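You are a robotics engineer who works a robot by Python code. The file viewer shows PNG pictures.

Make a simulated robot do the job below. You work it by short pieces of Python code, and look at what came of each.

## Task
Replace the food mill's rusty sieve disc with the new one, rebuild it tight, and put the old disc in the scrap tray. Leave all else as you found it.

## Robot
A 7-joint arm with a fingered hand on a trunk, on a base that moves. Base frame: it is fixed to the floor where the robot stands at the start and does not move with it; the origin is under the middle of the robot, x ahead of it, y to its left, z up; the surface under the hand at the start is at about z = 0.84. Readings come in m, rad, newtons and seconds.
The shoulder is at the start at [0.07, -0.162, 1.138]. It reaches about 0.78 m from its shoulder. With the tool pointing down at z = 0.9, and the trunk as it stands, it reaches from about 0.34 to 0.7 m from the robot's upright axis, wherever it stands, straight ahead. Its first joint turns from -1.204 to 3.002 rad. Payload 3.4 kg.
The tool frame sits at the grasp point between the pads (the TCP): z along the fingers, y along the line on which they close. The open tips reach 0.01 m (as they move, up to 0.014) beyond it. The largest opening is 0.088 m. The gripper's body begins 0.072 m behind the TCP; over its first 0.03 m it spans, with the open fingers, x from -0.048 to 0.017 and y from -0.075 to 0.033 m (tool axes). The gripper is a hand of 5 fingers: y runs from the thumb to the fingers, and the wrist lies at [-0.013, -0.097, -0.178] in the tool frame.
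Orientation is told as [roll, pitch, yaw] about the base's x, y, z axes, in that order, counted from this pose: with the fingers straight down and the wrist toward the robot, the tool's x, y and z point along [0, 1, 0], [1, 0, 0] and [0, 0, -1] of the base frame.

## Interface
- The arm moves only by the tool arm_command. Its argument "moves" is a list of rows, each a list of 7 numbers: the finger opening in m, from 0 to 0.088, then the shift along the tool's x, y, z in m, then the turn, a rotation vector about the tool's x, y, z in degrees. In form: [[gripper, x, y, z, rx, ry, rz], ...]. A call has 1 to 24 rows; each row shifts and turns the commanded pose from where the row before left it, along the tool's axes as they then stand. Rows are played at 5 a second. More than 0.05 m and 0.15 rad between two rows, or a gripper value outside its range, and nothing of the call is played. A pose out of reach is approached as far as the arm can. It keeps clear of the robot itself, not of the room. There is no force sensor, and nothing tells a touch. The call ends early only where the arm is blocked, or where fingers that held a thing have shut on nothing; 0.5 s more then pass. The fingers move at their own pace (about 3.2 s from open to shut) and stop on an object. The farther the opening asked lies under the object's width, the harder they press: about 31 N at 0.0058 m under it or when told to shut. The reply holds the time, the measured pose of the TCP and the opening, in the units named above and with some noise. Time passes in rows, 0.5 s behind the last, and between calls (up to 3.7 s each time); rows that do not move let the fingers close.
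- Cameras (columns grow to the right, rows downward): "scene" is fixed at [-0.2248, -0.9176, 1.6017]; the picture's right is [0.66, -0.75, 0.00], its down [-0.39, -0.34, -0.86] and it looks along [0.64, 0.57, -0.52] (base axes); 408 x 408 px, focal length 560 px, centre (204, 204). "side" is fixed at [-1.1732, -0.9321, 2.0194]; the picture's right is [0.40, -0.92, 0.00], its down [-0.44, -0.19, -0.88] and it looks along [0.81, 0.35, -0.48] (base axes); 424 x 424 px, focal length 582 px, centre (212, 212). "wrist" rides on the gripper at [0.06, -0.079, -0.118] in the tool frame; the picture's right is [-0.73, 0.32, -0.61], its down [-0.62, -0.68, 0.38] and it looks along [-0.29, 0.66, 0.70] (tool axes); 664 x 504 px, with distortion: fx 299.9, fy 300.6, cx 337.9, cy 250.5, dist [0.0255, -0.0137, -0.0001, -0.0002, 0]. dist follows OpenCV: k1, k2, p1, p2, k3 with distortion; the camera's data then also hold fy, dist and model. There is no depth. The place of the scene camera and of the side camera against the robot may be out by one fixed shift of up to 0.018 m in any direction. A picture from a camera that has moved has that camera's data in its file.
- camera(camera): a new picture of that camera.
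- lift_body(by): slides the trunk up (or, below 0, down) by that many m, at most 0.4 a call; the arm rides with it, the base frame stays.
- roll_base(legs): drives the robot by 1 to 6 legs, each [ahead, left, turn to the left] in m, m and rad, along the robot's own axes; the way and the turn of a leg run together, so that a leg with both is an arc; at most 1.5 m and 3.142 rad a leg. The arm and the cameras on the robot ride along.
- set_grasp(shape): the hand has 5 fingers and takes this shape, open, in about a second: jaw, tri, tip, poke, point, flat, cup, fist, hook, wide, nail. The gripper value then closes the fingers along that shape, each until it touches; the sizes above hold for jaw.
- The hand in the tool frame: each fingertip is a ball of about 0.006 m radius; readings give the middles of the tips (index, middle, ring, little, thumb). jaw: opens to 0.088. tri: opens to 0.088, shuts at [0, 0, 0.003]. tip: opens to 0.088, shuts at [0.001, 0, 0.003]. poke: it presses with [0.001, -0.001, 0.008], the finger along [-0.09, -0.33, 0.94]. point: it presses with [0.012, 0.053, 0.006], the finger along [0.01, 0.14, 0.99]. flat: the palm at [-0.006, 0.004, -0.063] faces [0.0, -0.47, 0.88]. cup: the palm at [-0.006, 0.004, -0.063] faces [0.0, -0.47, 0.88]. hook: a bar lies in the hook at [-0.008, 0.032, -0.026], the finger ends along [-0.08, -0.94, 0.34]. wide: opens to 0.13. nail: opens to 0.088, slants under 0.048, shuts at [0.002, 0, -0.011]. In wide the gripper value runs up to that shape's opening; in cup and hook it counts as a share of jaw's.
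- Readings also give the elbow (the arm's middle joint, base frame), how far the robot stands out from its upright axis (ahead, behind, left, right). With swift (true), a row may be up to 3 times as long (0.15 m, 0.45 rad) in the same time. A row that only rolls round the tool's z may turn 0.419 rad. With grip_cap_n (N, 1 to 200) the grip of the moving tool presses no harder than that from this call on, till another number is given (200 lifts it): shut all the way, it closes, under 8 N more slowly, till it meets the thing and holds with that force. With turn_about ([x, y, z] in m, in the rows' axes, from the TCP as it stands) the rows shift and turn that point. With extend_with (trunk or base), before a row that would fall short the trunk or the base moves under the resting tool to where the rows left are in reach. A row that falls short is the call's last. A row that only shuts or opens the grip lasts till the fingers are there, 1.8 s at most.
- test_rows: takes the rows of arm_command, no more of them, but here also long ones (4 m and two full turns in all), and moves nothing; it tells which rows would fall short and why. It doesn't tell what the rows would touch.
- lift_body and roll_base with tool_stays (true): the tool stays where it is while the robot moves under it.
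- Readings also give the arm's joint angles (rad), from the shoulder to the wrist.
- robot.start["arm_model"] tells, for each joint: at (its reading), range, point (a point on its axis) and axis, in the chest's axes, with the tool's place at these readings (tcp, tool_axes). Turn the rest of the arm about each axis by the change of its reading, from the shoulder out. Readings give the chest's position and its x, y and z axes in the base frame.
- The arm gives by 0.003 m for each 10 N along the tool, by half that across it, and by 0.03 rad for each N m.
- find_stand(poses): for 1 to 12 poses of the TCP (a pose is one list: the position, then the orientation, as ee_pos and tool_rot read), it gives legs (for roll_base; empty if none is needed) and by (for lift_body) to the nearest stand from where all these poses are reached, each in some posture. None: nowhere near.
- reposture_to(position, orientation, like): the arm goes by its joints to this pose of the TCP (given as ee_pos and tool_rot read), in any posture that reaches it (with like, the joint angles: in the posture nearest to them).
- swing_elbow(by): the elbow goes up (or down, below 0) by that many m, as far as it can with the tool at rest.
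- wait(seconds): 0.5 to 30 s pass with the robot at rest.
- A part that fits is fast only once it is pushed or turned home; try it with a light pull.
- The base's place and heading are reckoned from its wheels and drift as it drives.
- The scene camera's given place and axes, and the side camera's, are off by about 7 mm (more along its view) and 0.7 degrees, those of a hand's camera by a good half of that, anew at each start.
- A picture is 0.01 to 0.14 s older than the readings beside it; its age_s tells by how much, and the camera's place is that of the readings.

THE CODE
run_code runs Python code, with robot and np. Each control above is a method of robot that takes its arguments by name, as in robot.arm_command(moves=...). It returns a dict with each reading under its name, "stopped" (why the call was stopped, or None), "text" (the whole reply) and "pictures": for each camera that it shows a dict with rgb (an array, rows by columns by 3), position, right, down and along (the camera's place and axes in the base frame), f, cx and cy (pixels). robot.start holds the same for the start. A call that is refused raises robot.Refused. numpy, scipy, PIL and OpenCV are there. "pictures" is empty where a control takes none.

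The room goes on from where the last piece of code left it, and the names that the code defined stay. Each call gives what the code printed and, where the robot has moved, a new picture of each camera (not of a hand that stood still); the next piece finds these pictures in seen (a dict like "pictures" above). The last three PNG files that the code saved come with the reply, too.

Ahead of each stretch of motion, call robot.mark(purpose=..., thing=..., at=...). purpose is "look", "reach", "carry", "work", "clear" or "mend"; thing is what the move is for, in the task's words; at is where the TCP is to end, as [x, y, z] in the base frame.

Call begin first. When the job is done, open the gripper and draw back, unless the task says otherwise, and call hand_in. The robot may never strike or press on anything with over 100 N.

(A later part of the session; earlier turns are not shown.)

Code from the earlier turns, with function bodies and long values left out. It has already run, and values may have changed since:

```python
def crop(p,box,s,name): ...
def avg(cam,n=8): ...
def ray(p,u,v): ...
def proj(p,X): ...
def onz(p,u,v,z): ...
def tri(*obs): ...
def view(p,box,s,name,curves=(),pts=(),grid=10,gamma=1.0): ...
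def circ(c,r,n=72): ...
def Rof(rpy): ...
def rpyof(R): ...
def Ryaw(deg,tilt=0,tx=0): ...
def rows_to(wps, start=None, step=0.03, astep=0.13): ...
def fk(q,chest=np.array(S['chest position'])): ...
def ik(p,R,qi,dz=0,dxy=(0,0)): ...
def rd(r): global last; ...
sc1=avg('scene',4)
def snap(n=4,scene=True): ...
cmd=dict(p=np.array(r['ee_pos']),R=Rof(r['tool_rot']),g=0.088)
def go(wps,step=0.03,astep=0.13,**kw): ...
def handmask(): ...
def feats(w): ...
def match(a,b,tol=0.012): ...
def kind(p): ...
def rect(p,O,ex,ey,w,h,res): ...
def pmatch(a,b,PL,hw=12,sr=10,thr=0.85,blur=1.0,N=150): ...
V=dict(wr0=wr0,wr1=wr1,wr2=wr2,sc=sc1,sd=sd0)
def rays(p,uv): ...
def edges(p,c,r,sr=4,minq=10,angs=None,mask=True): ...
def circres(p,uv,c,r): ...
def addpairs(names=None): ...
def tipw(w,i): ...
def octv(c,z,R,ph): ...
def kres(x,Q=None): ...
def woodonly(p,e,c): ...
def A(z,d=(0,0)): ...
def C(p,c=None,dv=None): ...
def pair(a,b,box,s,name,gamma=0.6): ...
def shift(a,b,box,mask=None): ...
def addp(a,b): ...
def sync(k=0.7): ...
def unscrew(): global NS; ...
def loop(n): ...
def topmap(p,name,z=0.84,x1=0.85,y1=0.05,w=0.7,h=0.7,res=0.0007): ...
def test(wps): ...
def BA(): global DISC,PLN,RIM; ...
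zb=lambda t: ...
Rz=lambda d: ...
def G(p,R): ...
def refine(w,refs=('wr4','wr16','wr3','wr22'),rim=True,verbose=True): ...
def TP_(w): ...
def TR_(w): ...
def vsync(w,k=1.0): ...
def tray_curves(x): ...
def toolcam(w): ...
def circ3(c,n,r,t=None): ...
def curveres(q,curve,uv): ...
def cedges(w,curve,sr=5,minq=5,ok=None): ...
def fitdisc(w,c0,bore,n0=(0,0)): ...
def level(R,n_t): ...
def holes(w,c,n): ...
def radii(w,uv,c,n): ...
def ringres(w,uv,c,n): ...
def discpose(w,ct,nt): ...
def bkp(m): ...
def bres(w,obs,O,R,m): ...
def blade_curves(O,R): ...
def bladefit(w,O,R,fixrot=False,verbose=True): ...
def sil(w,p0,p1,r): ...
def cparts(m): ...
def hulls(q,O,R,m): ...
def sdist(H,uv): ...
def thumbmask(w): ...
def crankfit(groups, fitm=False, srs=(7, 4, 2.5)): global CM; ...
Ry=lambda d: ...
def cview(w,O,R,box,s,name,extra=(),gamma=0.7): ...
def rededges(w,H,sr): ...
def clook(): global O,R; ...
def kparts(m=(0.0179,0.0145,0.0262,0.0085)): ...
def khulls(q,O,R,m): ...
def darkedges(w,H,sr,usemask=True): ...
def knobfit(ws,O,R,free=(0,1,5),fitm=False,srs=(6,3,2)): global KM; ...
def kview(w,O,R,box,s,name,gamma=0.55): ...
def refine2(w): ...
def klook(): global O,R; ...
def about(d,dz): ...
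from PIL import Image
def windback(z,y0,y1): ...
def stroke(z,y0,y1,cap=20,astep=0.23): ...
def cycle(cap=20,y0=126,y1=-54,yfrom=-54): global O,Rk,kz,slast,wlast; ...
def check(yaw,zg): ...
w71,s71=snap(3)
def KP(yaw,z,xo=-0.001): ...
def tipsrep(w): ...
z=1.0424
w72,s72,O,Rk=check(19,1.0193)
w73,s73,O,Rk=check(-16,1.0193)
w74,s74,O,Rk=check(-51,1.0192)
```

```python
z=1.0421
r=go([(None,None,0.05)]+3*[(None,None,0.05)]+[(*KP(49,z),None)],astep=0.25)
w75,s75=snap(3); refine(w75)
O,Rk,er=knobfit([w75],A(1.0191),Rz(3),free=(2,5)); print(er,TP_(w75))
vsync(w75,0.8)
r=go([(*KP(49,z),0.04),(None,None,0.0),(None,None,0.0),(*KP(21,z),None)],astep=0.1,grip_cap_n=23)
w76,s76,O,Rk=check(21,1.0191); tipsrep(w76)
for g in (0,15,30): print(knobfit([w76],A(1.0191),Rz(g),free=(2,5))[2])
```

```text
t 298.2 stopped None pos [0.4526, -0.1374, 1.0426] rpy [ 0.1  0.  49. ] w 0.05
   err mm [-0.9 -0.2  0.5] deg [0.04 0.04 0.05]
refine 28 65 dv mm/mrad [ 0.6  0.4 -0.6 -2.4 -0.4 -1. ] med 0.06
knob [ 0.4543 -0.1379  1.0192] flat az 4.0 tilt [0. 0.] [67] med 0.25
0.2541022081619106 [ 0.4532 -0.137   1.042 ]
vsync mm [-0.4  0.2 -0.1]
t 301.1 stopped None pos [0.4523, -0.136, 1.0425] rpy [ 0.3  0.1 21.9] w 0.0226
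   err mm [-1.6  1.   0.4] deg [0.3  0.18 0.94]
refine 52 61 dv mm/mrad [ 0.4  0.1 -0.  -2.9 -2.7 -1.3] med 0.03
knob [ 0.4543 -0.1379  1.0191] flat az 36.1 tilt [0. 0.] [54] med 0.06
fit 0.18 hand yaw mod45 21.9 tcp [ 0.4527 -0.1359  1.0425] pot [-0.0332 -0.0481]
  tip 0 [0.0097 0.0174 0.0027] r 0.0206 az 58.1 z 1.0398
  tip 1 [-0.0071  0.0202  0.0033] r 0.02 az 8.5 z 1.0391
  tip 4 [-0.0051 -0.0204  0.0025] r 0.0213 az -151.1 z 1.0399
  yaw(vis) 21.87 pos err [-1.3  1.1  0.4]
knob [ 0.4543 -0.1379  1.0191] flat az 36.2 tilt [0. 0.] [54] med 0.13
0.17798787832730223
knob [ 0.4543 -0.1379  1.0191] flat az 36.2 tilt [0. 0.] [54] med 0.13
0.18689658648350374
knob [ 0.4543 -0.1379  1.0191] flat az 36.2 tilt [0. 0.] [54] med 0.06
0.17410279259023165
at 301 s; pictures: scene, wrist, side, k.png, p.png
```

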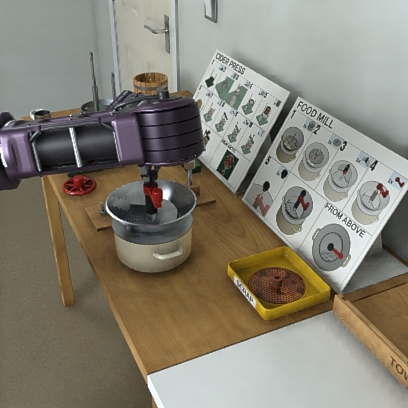

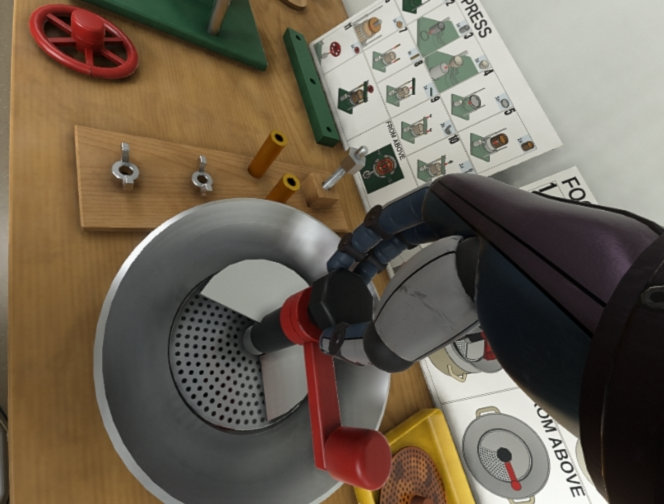

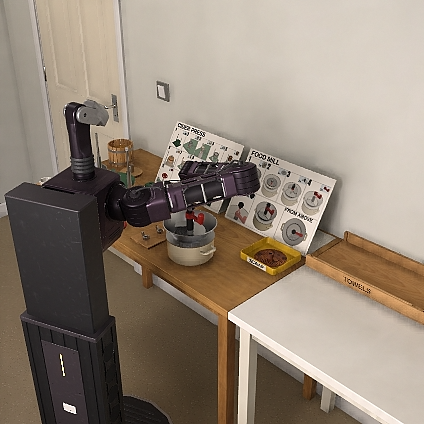

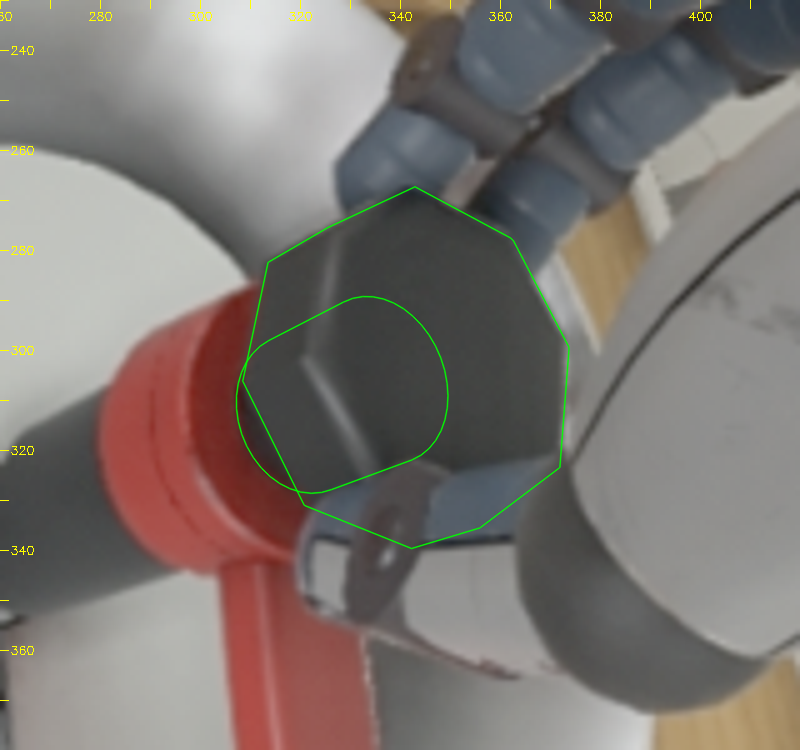

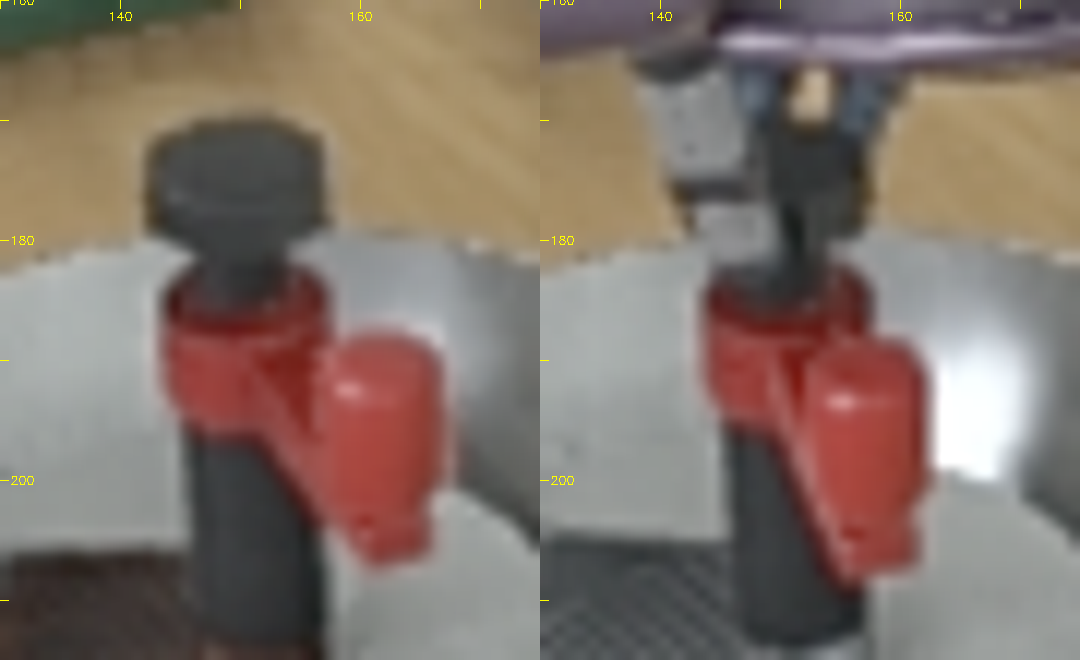

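```python
r=go([(*KP(7,1.0421),None)],astep=0.07,grip_cap_n=24)
w77,s77,O,Rk=check(25,1.0191); tipsrep(w77)
for g in (0,15,30): print(knobfit([w77],A(1.0191),Rz(g),free=(2,5))[2])
```

```text
t 302.6 stopped None pos [0.4546, -0.1387, 1.0431] rpy [0.1 0.  7.8] w 0.0226
   err mm [ 0.4 -1.8  1. ] deg [0.11 0.01 0.79]
refine 58 62 dv mm/mrad [-0.1 -1.  -0.4 -0.7 -0.9 -0.2] med 0.05
knob [ 0.4543 -0.1379  1.0192] flat az 38.1 tilt [0. 0.] [61] med 0.2
fit 0.23 hand yaw mod45 7.8 tcp [ 0.4545 -0.1397  1.0427] pot [-0.     -0.0619]
  tip 0 [0.0088 0.0201 0.0027] r 0.0212 az 27.1 z 1.04
  tip 1 [-0.0077  0.0172  0.0024] r 0.0196 az -21.2 z 1.0403
  tip 4 [-0.0051 -0.0204  0.0025] r 0.0216 az -153.6 z 1.0402
  yaw(vis) 7.78 pos err [ 0.3 -2.8  0.6]
knob [ 0.4543 -0.1379  1.0192] flat az 38.1 tilt [0. 0.] [61] med 0.23
0.22381831501304553
knob [ 0.4543 -0.1379  1.0192] flat az 38.1 tilt [0. 0.] [64] med 0.2
0.25291494884912236
knob [ 0.4543 -0.1379  1.0192] flat az 38.0 tilt [0. 0.] [61] med 0.24
0.23875558158747362
at 303 s; pictures: scene, wrist, side, k.png, p.png
```

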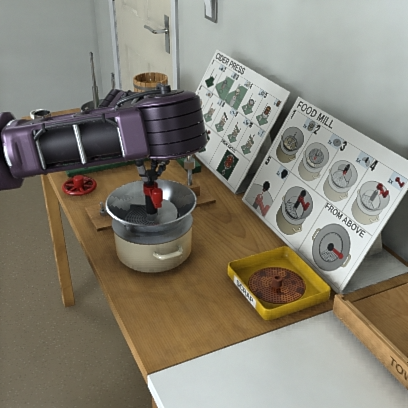

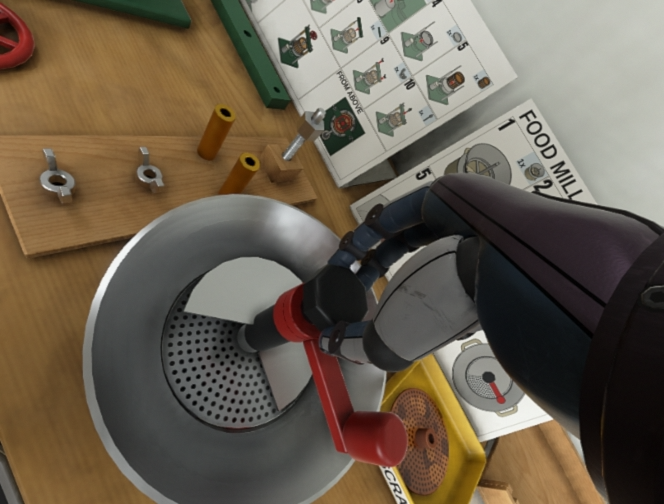

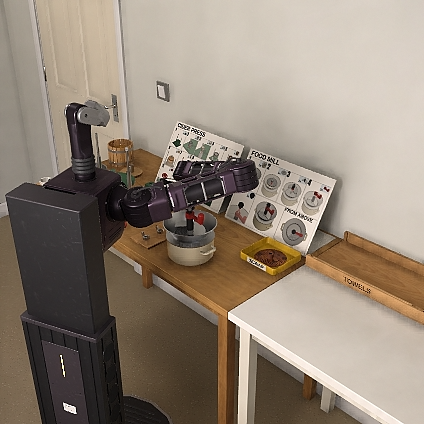

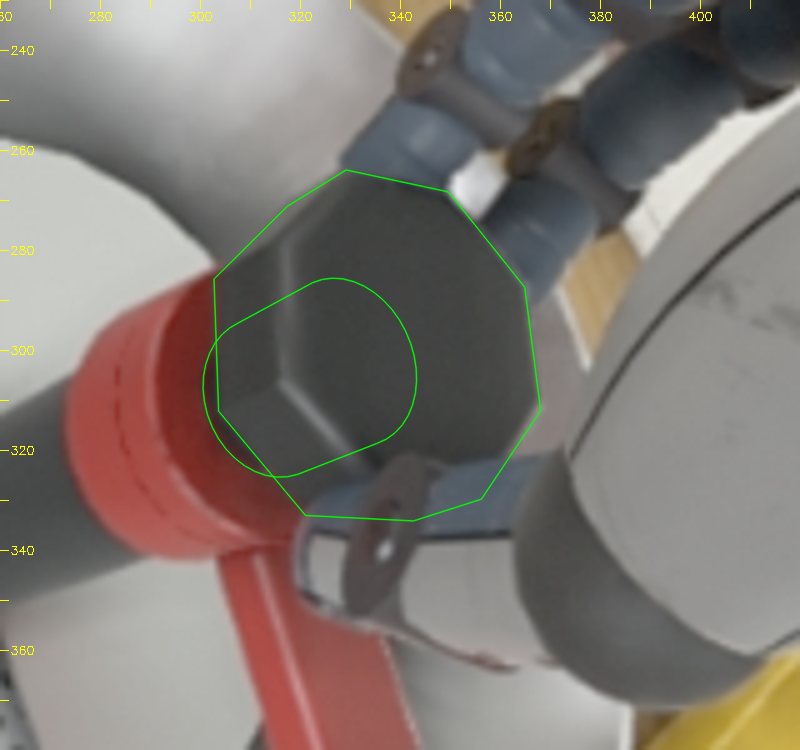

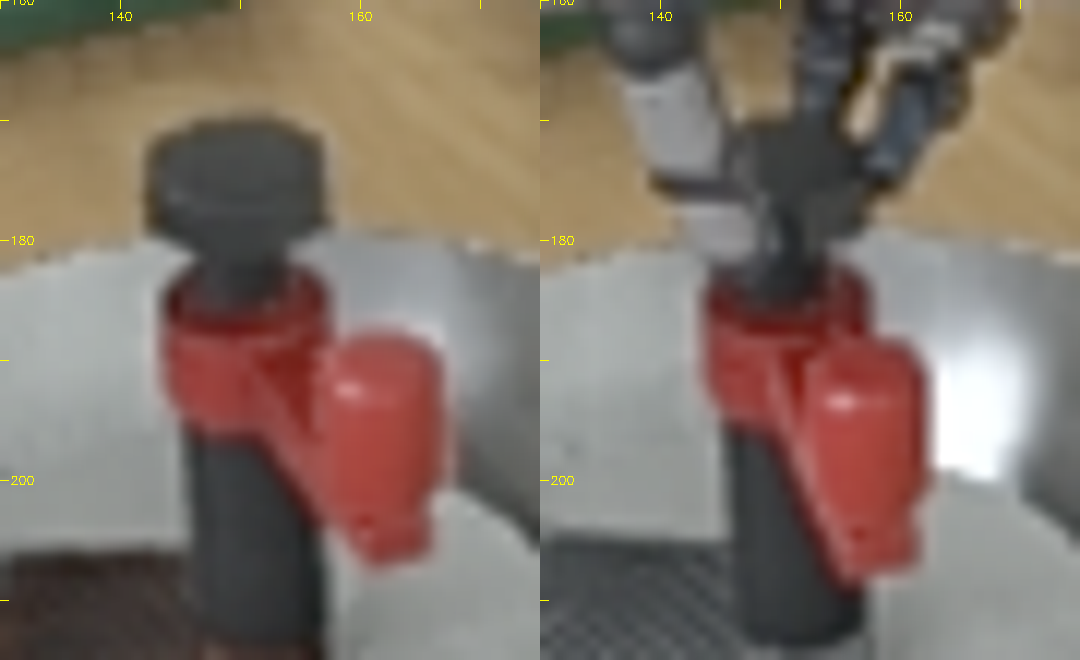

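```python
robot.mark(purpose='clear',thing='black knob of the food mill',at=list(map(float,A(1.043))))
r=go([(None,None,0.06)]+3*[(None,None,0.06)])
w78,s78,O,Rk=check(35,1.0191)
knobfit([w78],O,Rk,free=(0,1,2,5))
print('start:')
for k in ('wr3','wr7','wr4','wr5'):
    try: knobfit([V[k]],A(1.0192),Rz(44),free=(2,5))
    except Exception as e: print(k,e)
print(robot.start['ee_pos'],robot.start['tool_rot'],robot.start['width'],robot.start.get('shape'))
```

```text
t 304.4 stopped None pos [0.4545, -0.1374, 1.0417] rpy [0.2 0.3 7. ] w 0.0588
   err mm [ 0.3 -0.5 -0.4] deg [ 0.14  0.31 -0.01]
refine 58 63 dv mm/mrad [ 0.  -0.7  0.5 -3.2 -1.7  1.1] med 0.04
knob [ 0.4543 -0.1379  1.0192] flat az 39.1 tilt [0. 0.] [79] med 0.24
fit 0.22 hand yaw mod45 7.0 tcp [ 0.4545 -0.1381  1.0422] pot [-0.0441 -0.0483]
knob [ 0.4547 -0.1379  1.0187] flat az 39.1 tilt [0. 0.] [83] med 0.22
start:
knob [ 0.4543 -0.1379  1.0193] flat az 43.9 tilt [0. 0.] [52] med 0.24
knob [ 0.4543 -0.1379  1.02  ] flat az 41.7 tilt [0. 0.] [77] med 0.08
knob [ 0.4543 -0.1379  1.0193] flat az 16.6 tilt [0. 0.] [54] med 0.21
knob [ 0.4543 -0.1379  1.0201] flat az 40.5 tilt [0. 0.] [31] med 0.11
[0.414, -0.018, 1.0462] [0.003, -0.001, 0.0] 0.0875 jaw
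at 304 s; pictures: scene, wrist, side, k.png, p.png
```

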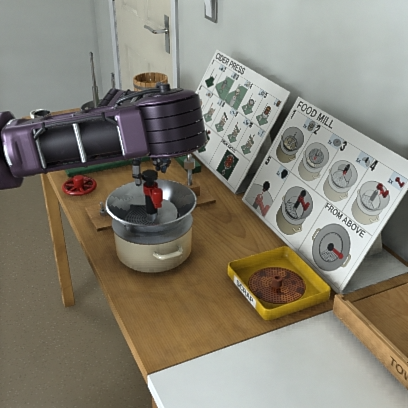

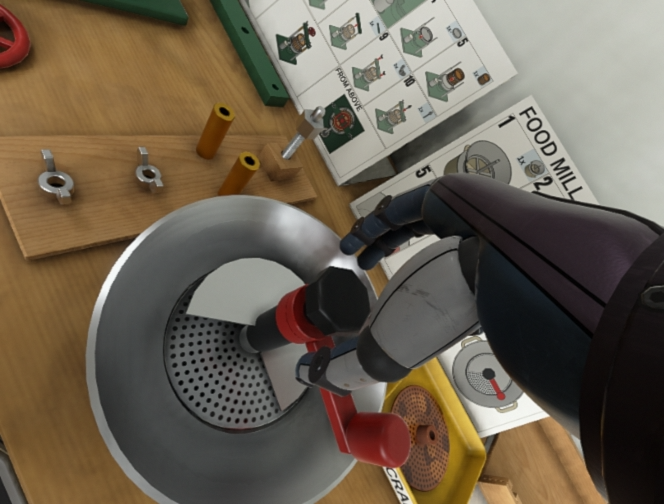

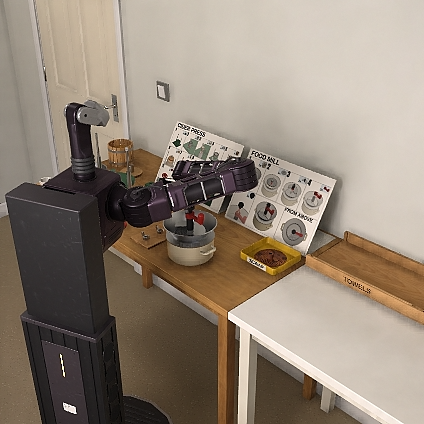

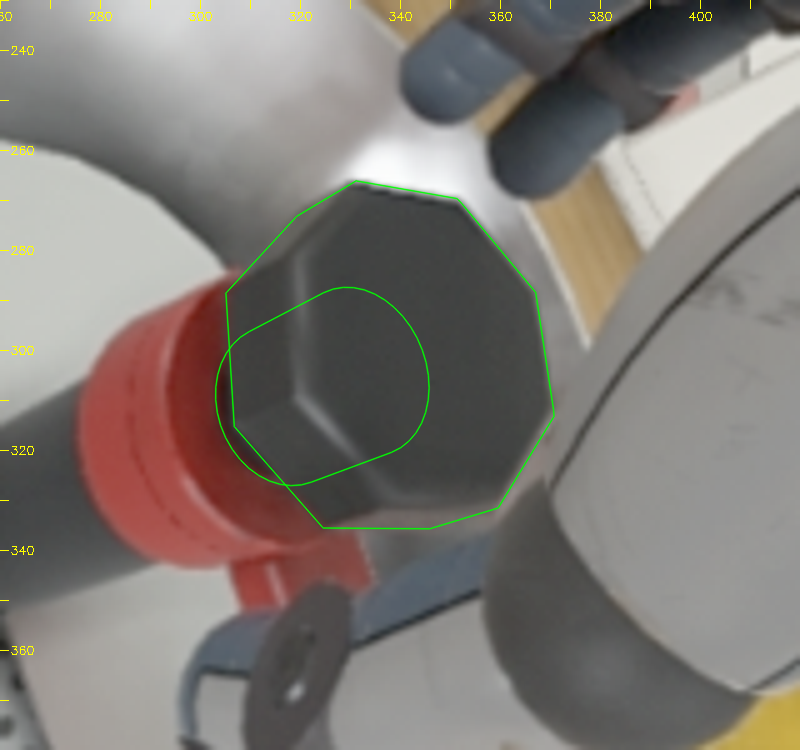

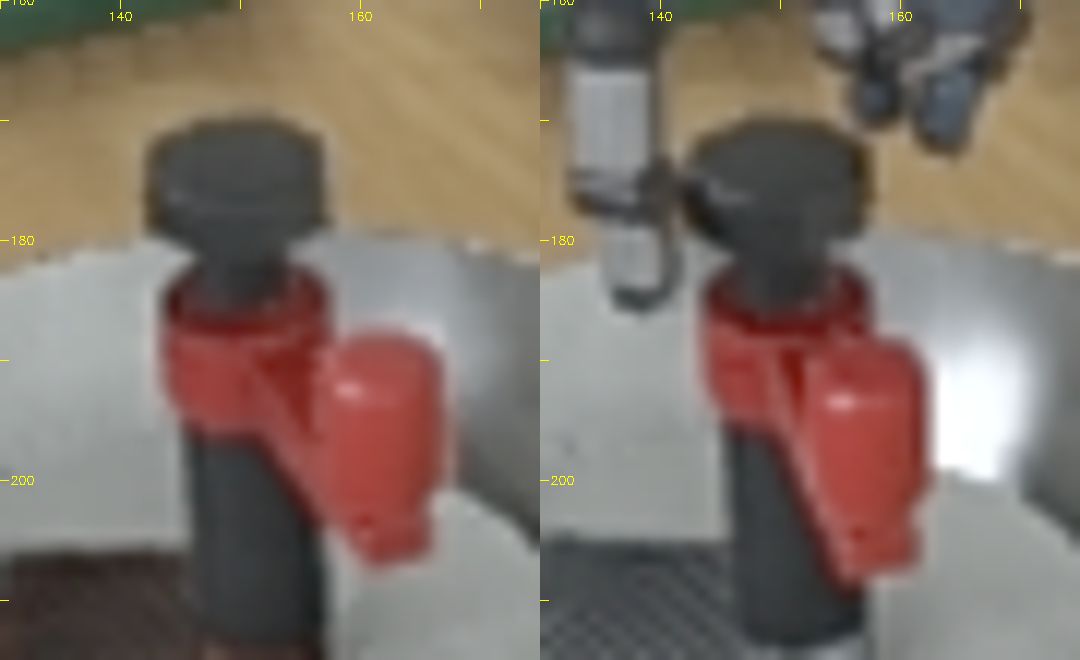

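```python
END=np.array([0.39,-0.06,1.17])
wps=[(A(1.095),None,0.07,0.02),(END,Ryaw(0),0.088,0.03)]
rows,_=rows_to(wps)
t=robot.test_rows(moves=rows); print(t['text'])
```

```text
every row is in reach
fingertips at the last pose, as now bent (base frame): [[0.426, -0.053, 1.167], [0.426, -0.067, 1.167], [0.384, -0.081, 1.217], [0.383, -0.091, 1.223], [0.353, -0.06, 1.168]]
at 304 s; pictures: scene, wrist, side
```

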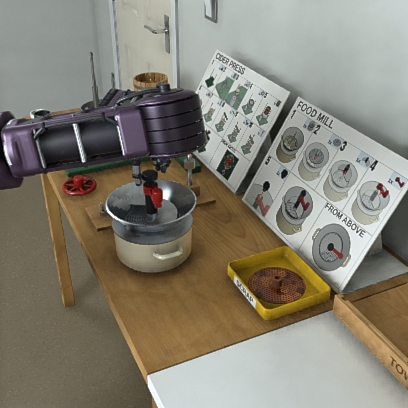

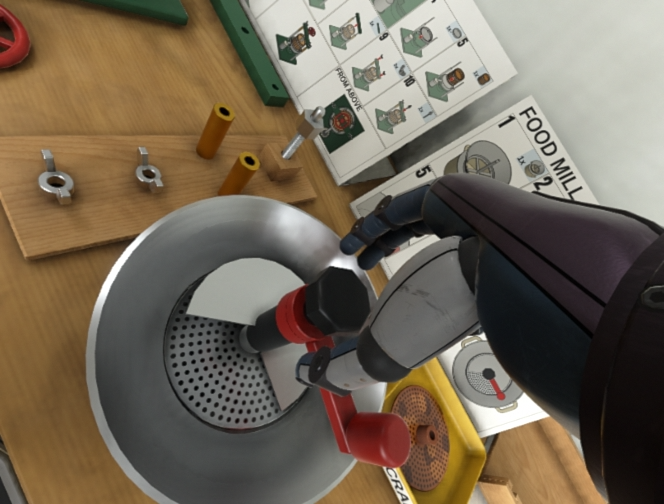

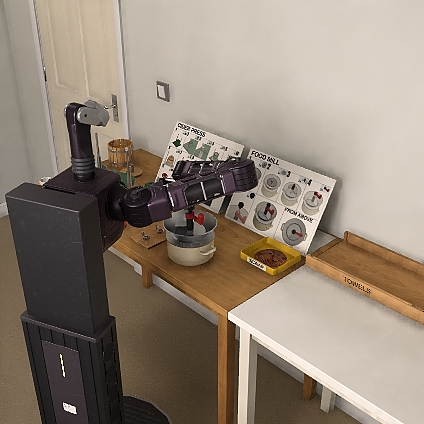

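```python
robot.mark(purpose='clear',thing='rebuilt food mill',at=list(map(float,END)))
r=go(wps)
w80,s80=snap(3)
a=np.clip(V['sc']['rgb'],0,255).astype(np.uint8); b=np.clip(s80['rgb'],0,255).astype(np.uint8)
Image.fromarray(np.hstack([a[40:350,10:380],b[40:350,10:380]])).resize((1850,775),Image.LANCZOS).save('cmp.png')
pair(sc1,s80,(100,160,205,275),8,'p.png')
d80=avg('side',3)
pair(V['sd'],d80,(80,120,330,300),3,'d.png')
print('knob shift px',shift(sc1,s80,(139,166,160,182)),'pot',shift(sc1,s80,(150,245,190,275)))
```

```text
t 306.5 stopped None pos [0.3899, -0.0591, 1.1707] rpy [-0.1  0.  -0.1] w 0.0882
   err mm [-0.1  0.9  0.7] deg [-0.11  0.   -0.11]
knob shift px [0.0527 0.0772] pot [-0.0628 -0.0029]
at 307 s; pictures: scene, wrist, side, cmp.png, p.png, d.png
```

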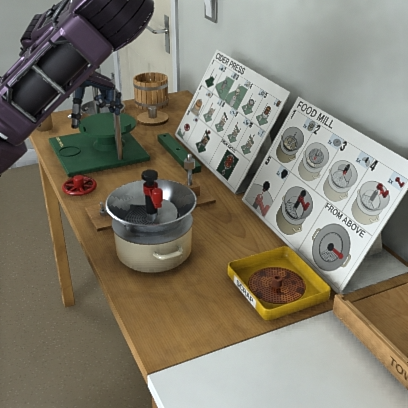

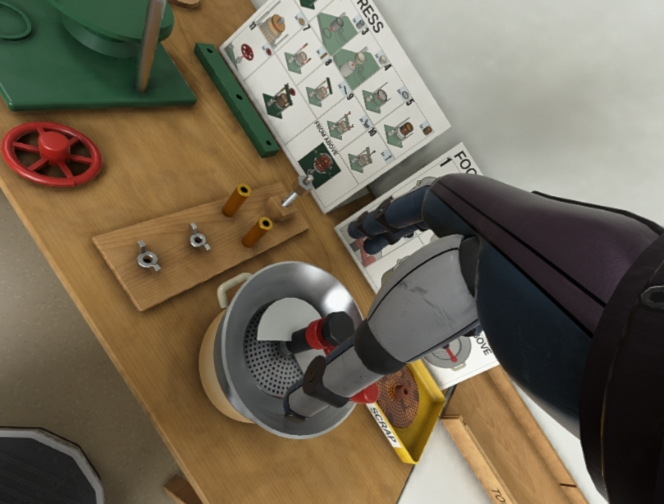

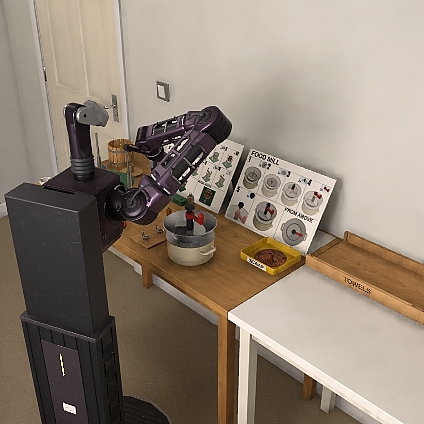

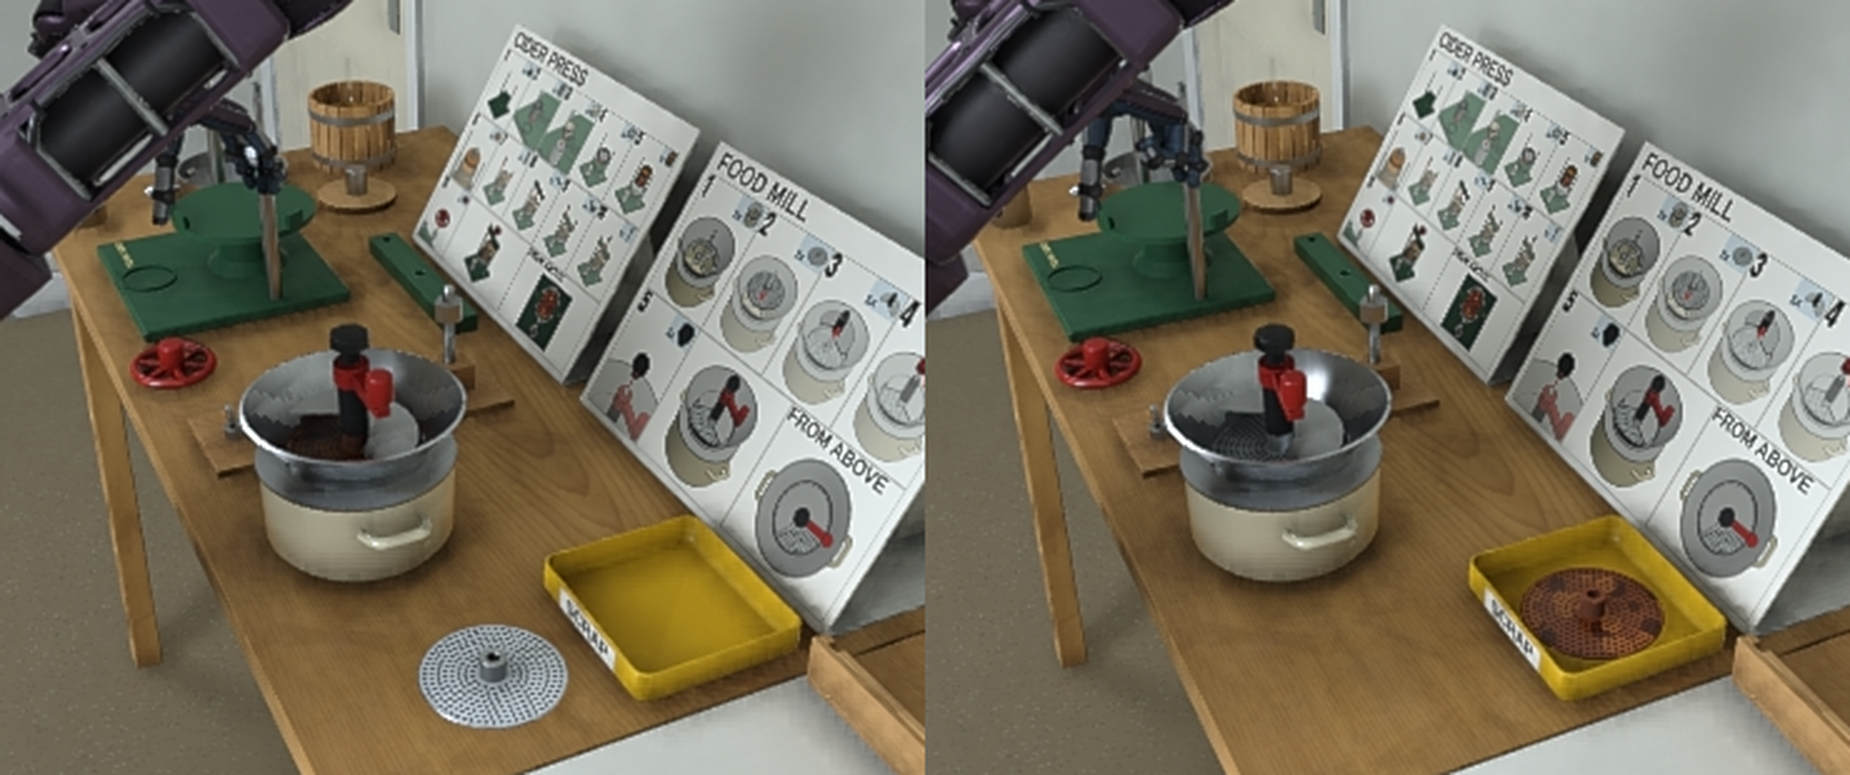

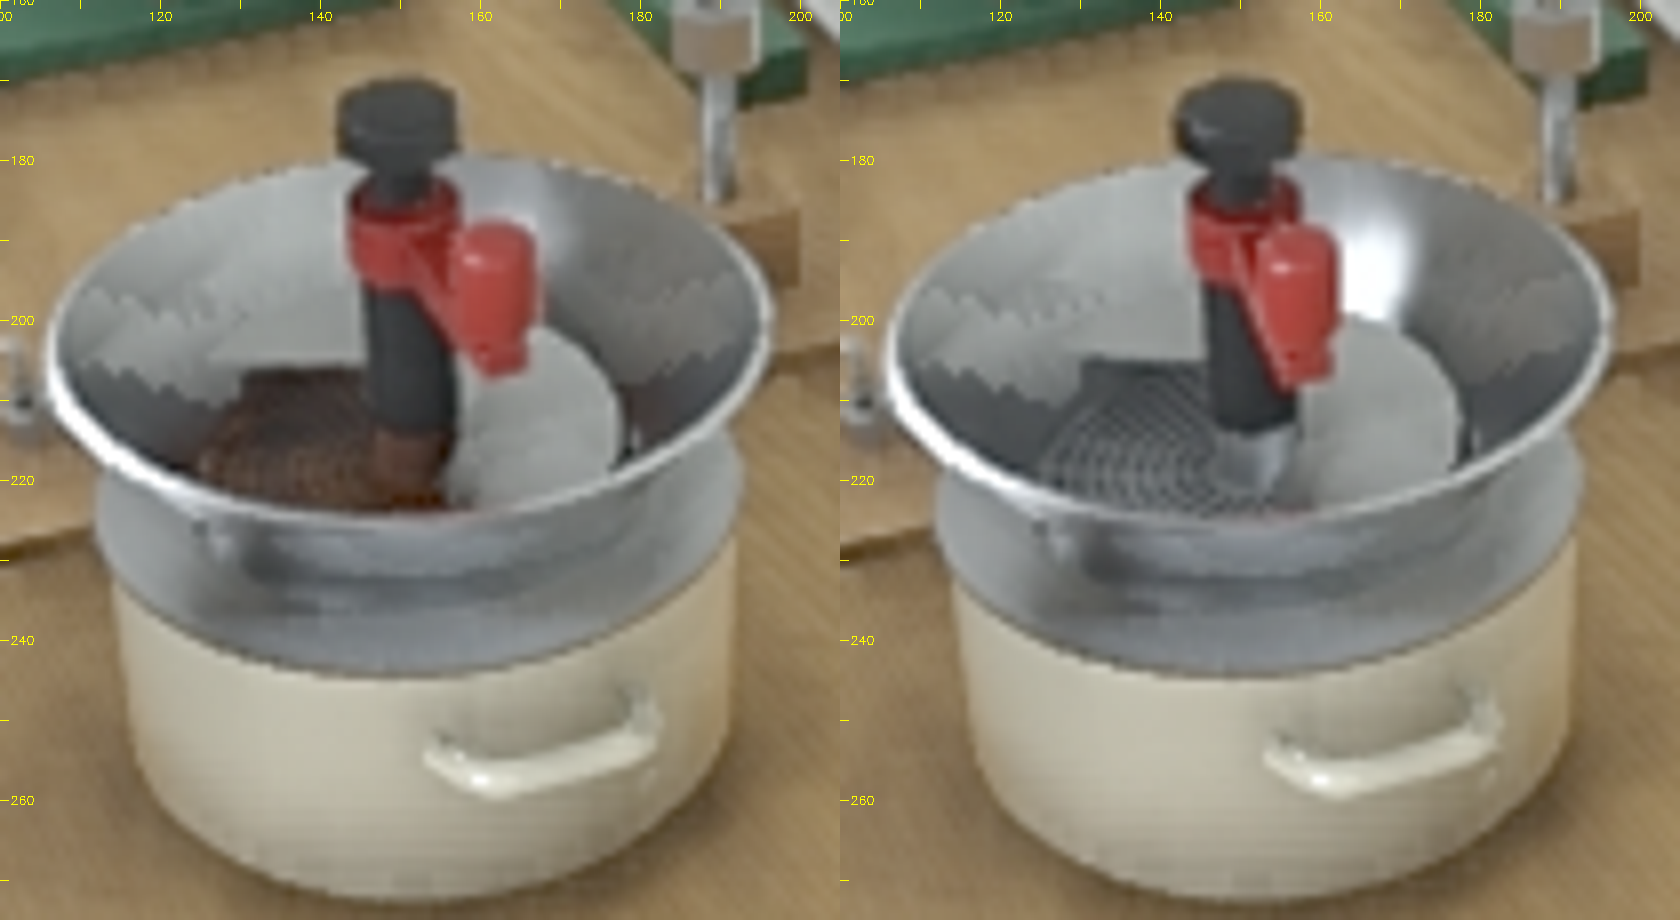

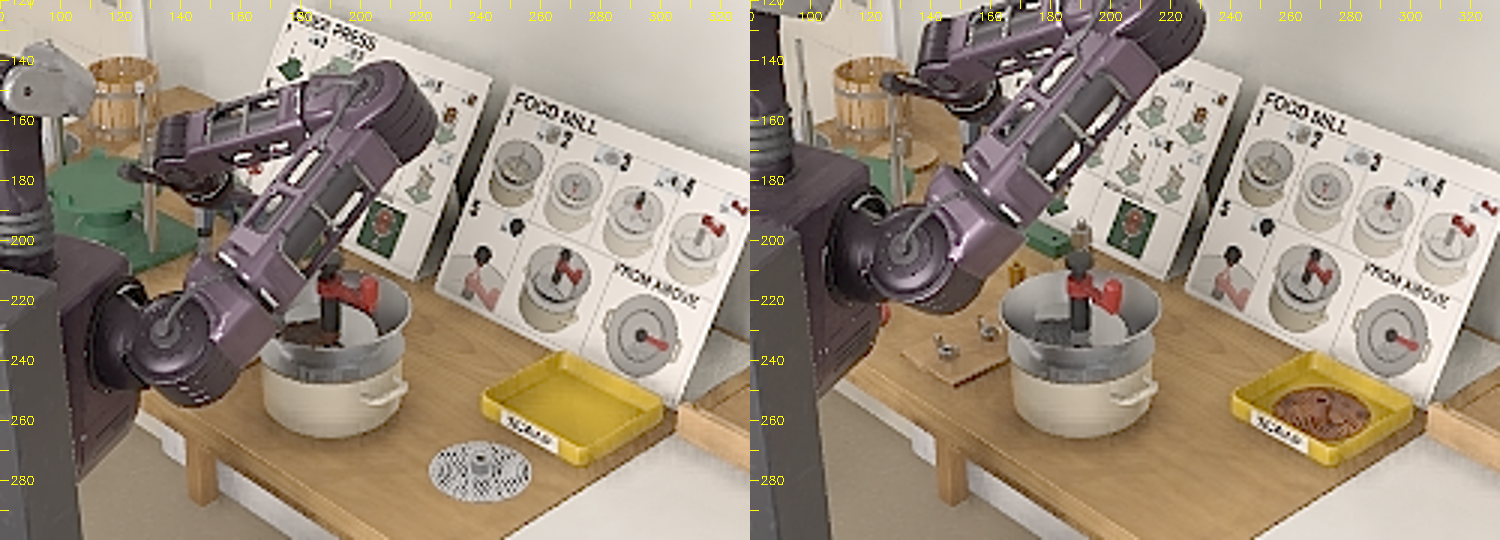

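Request:
hand_in()

```text
Handed in.
```

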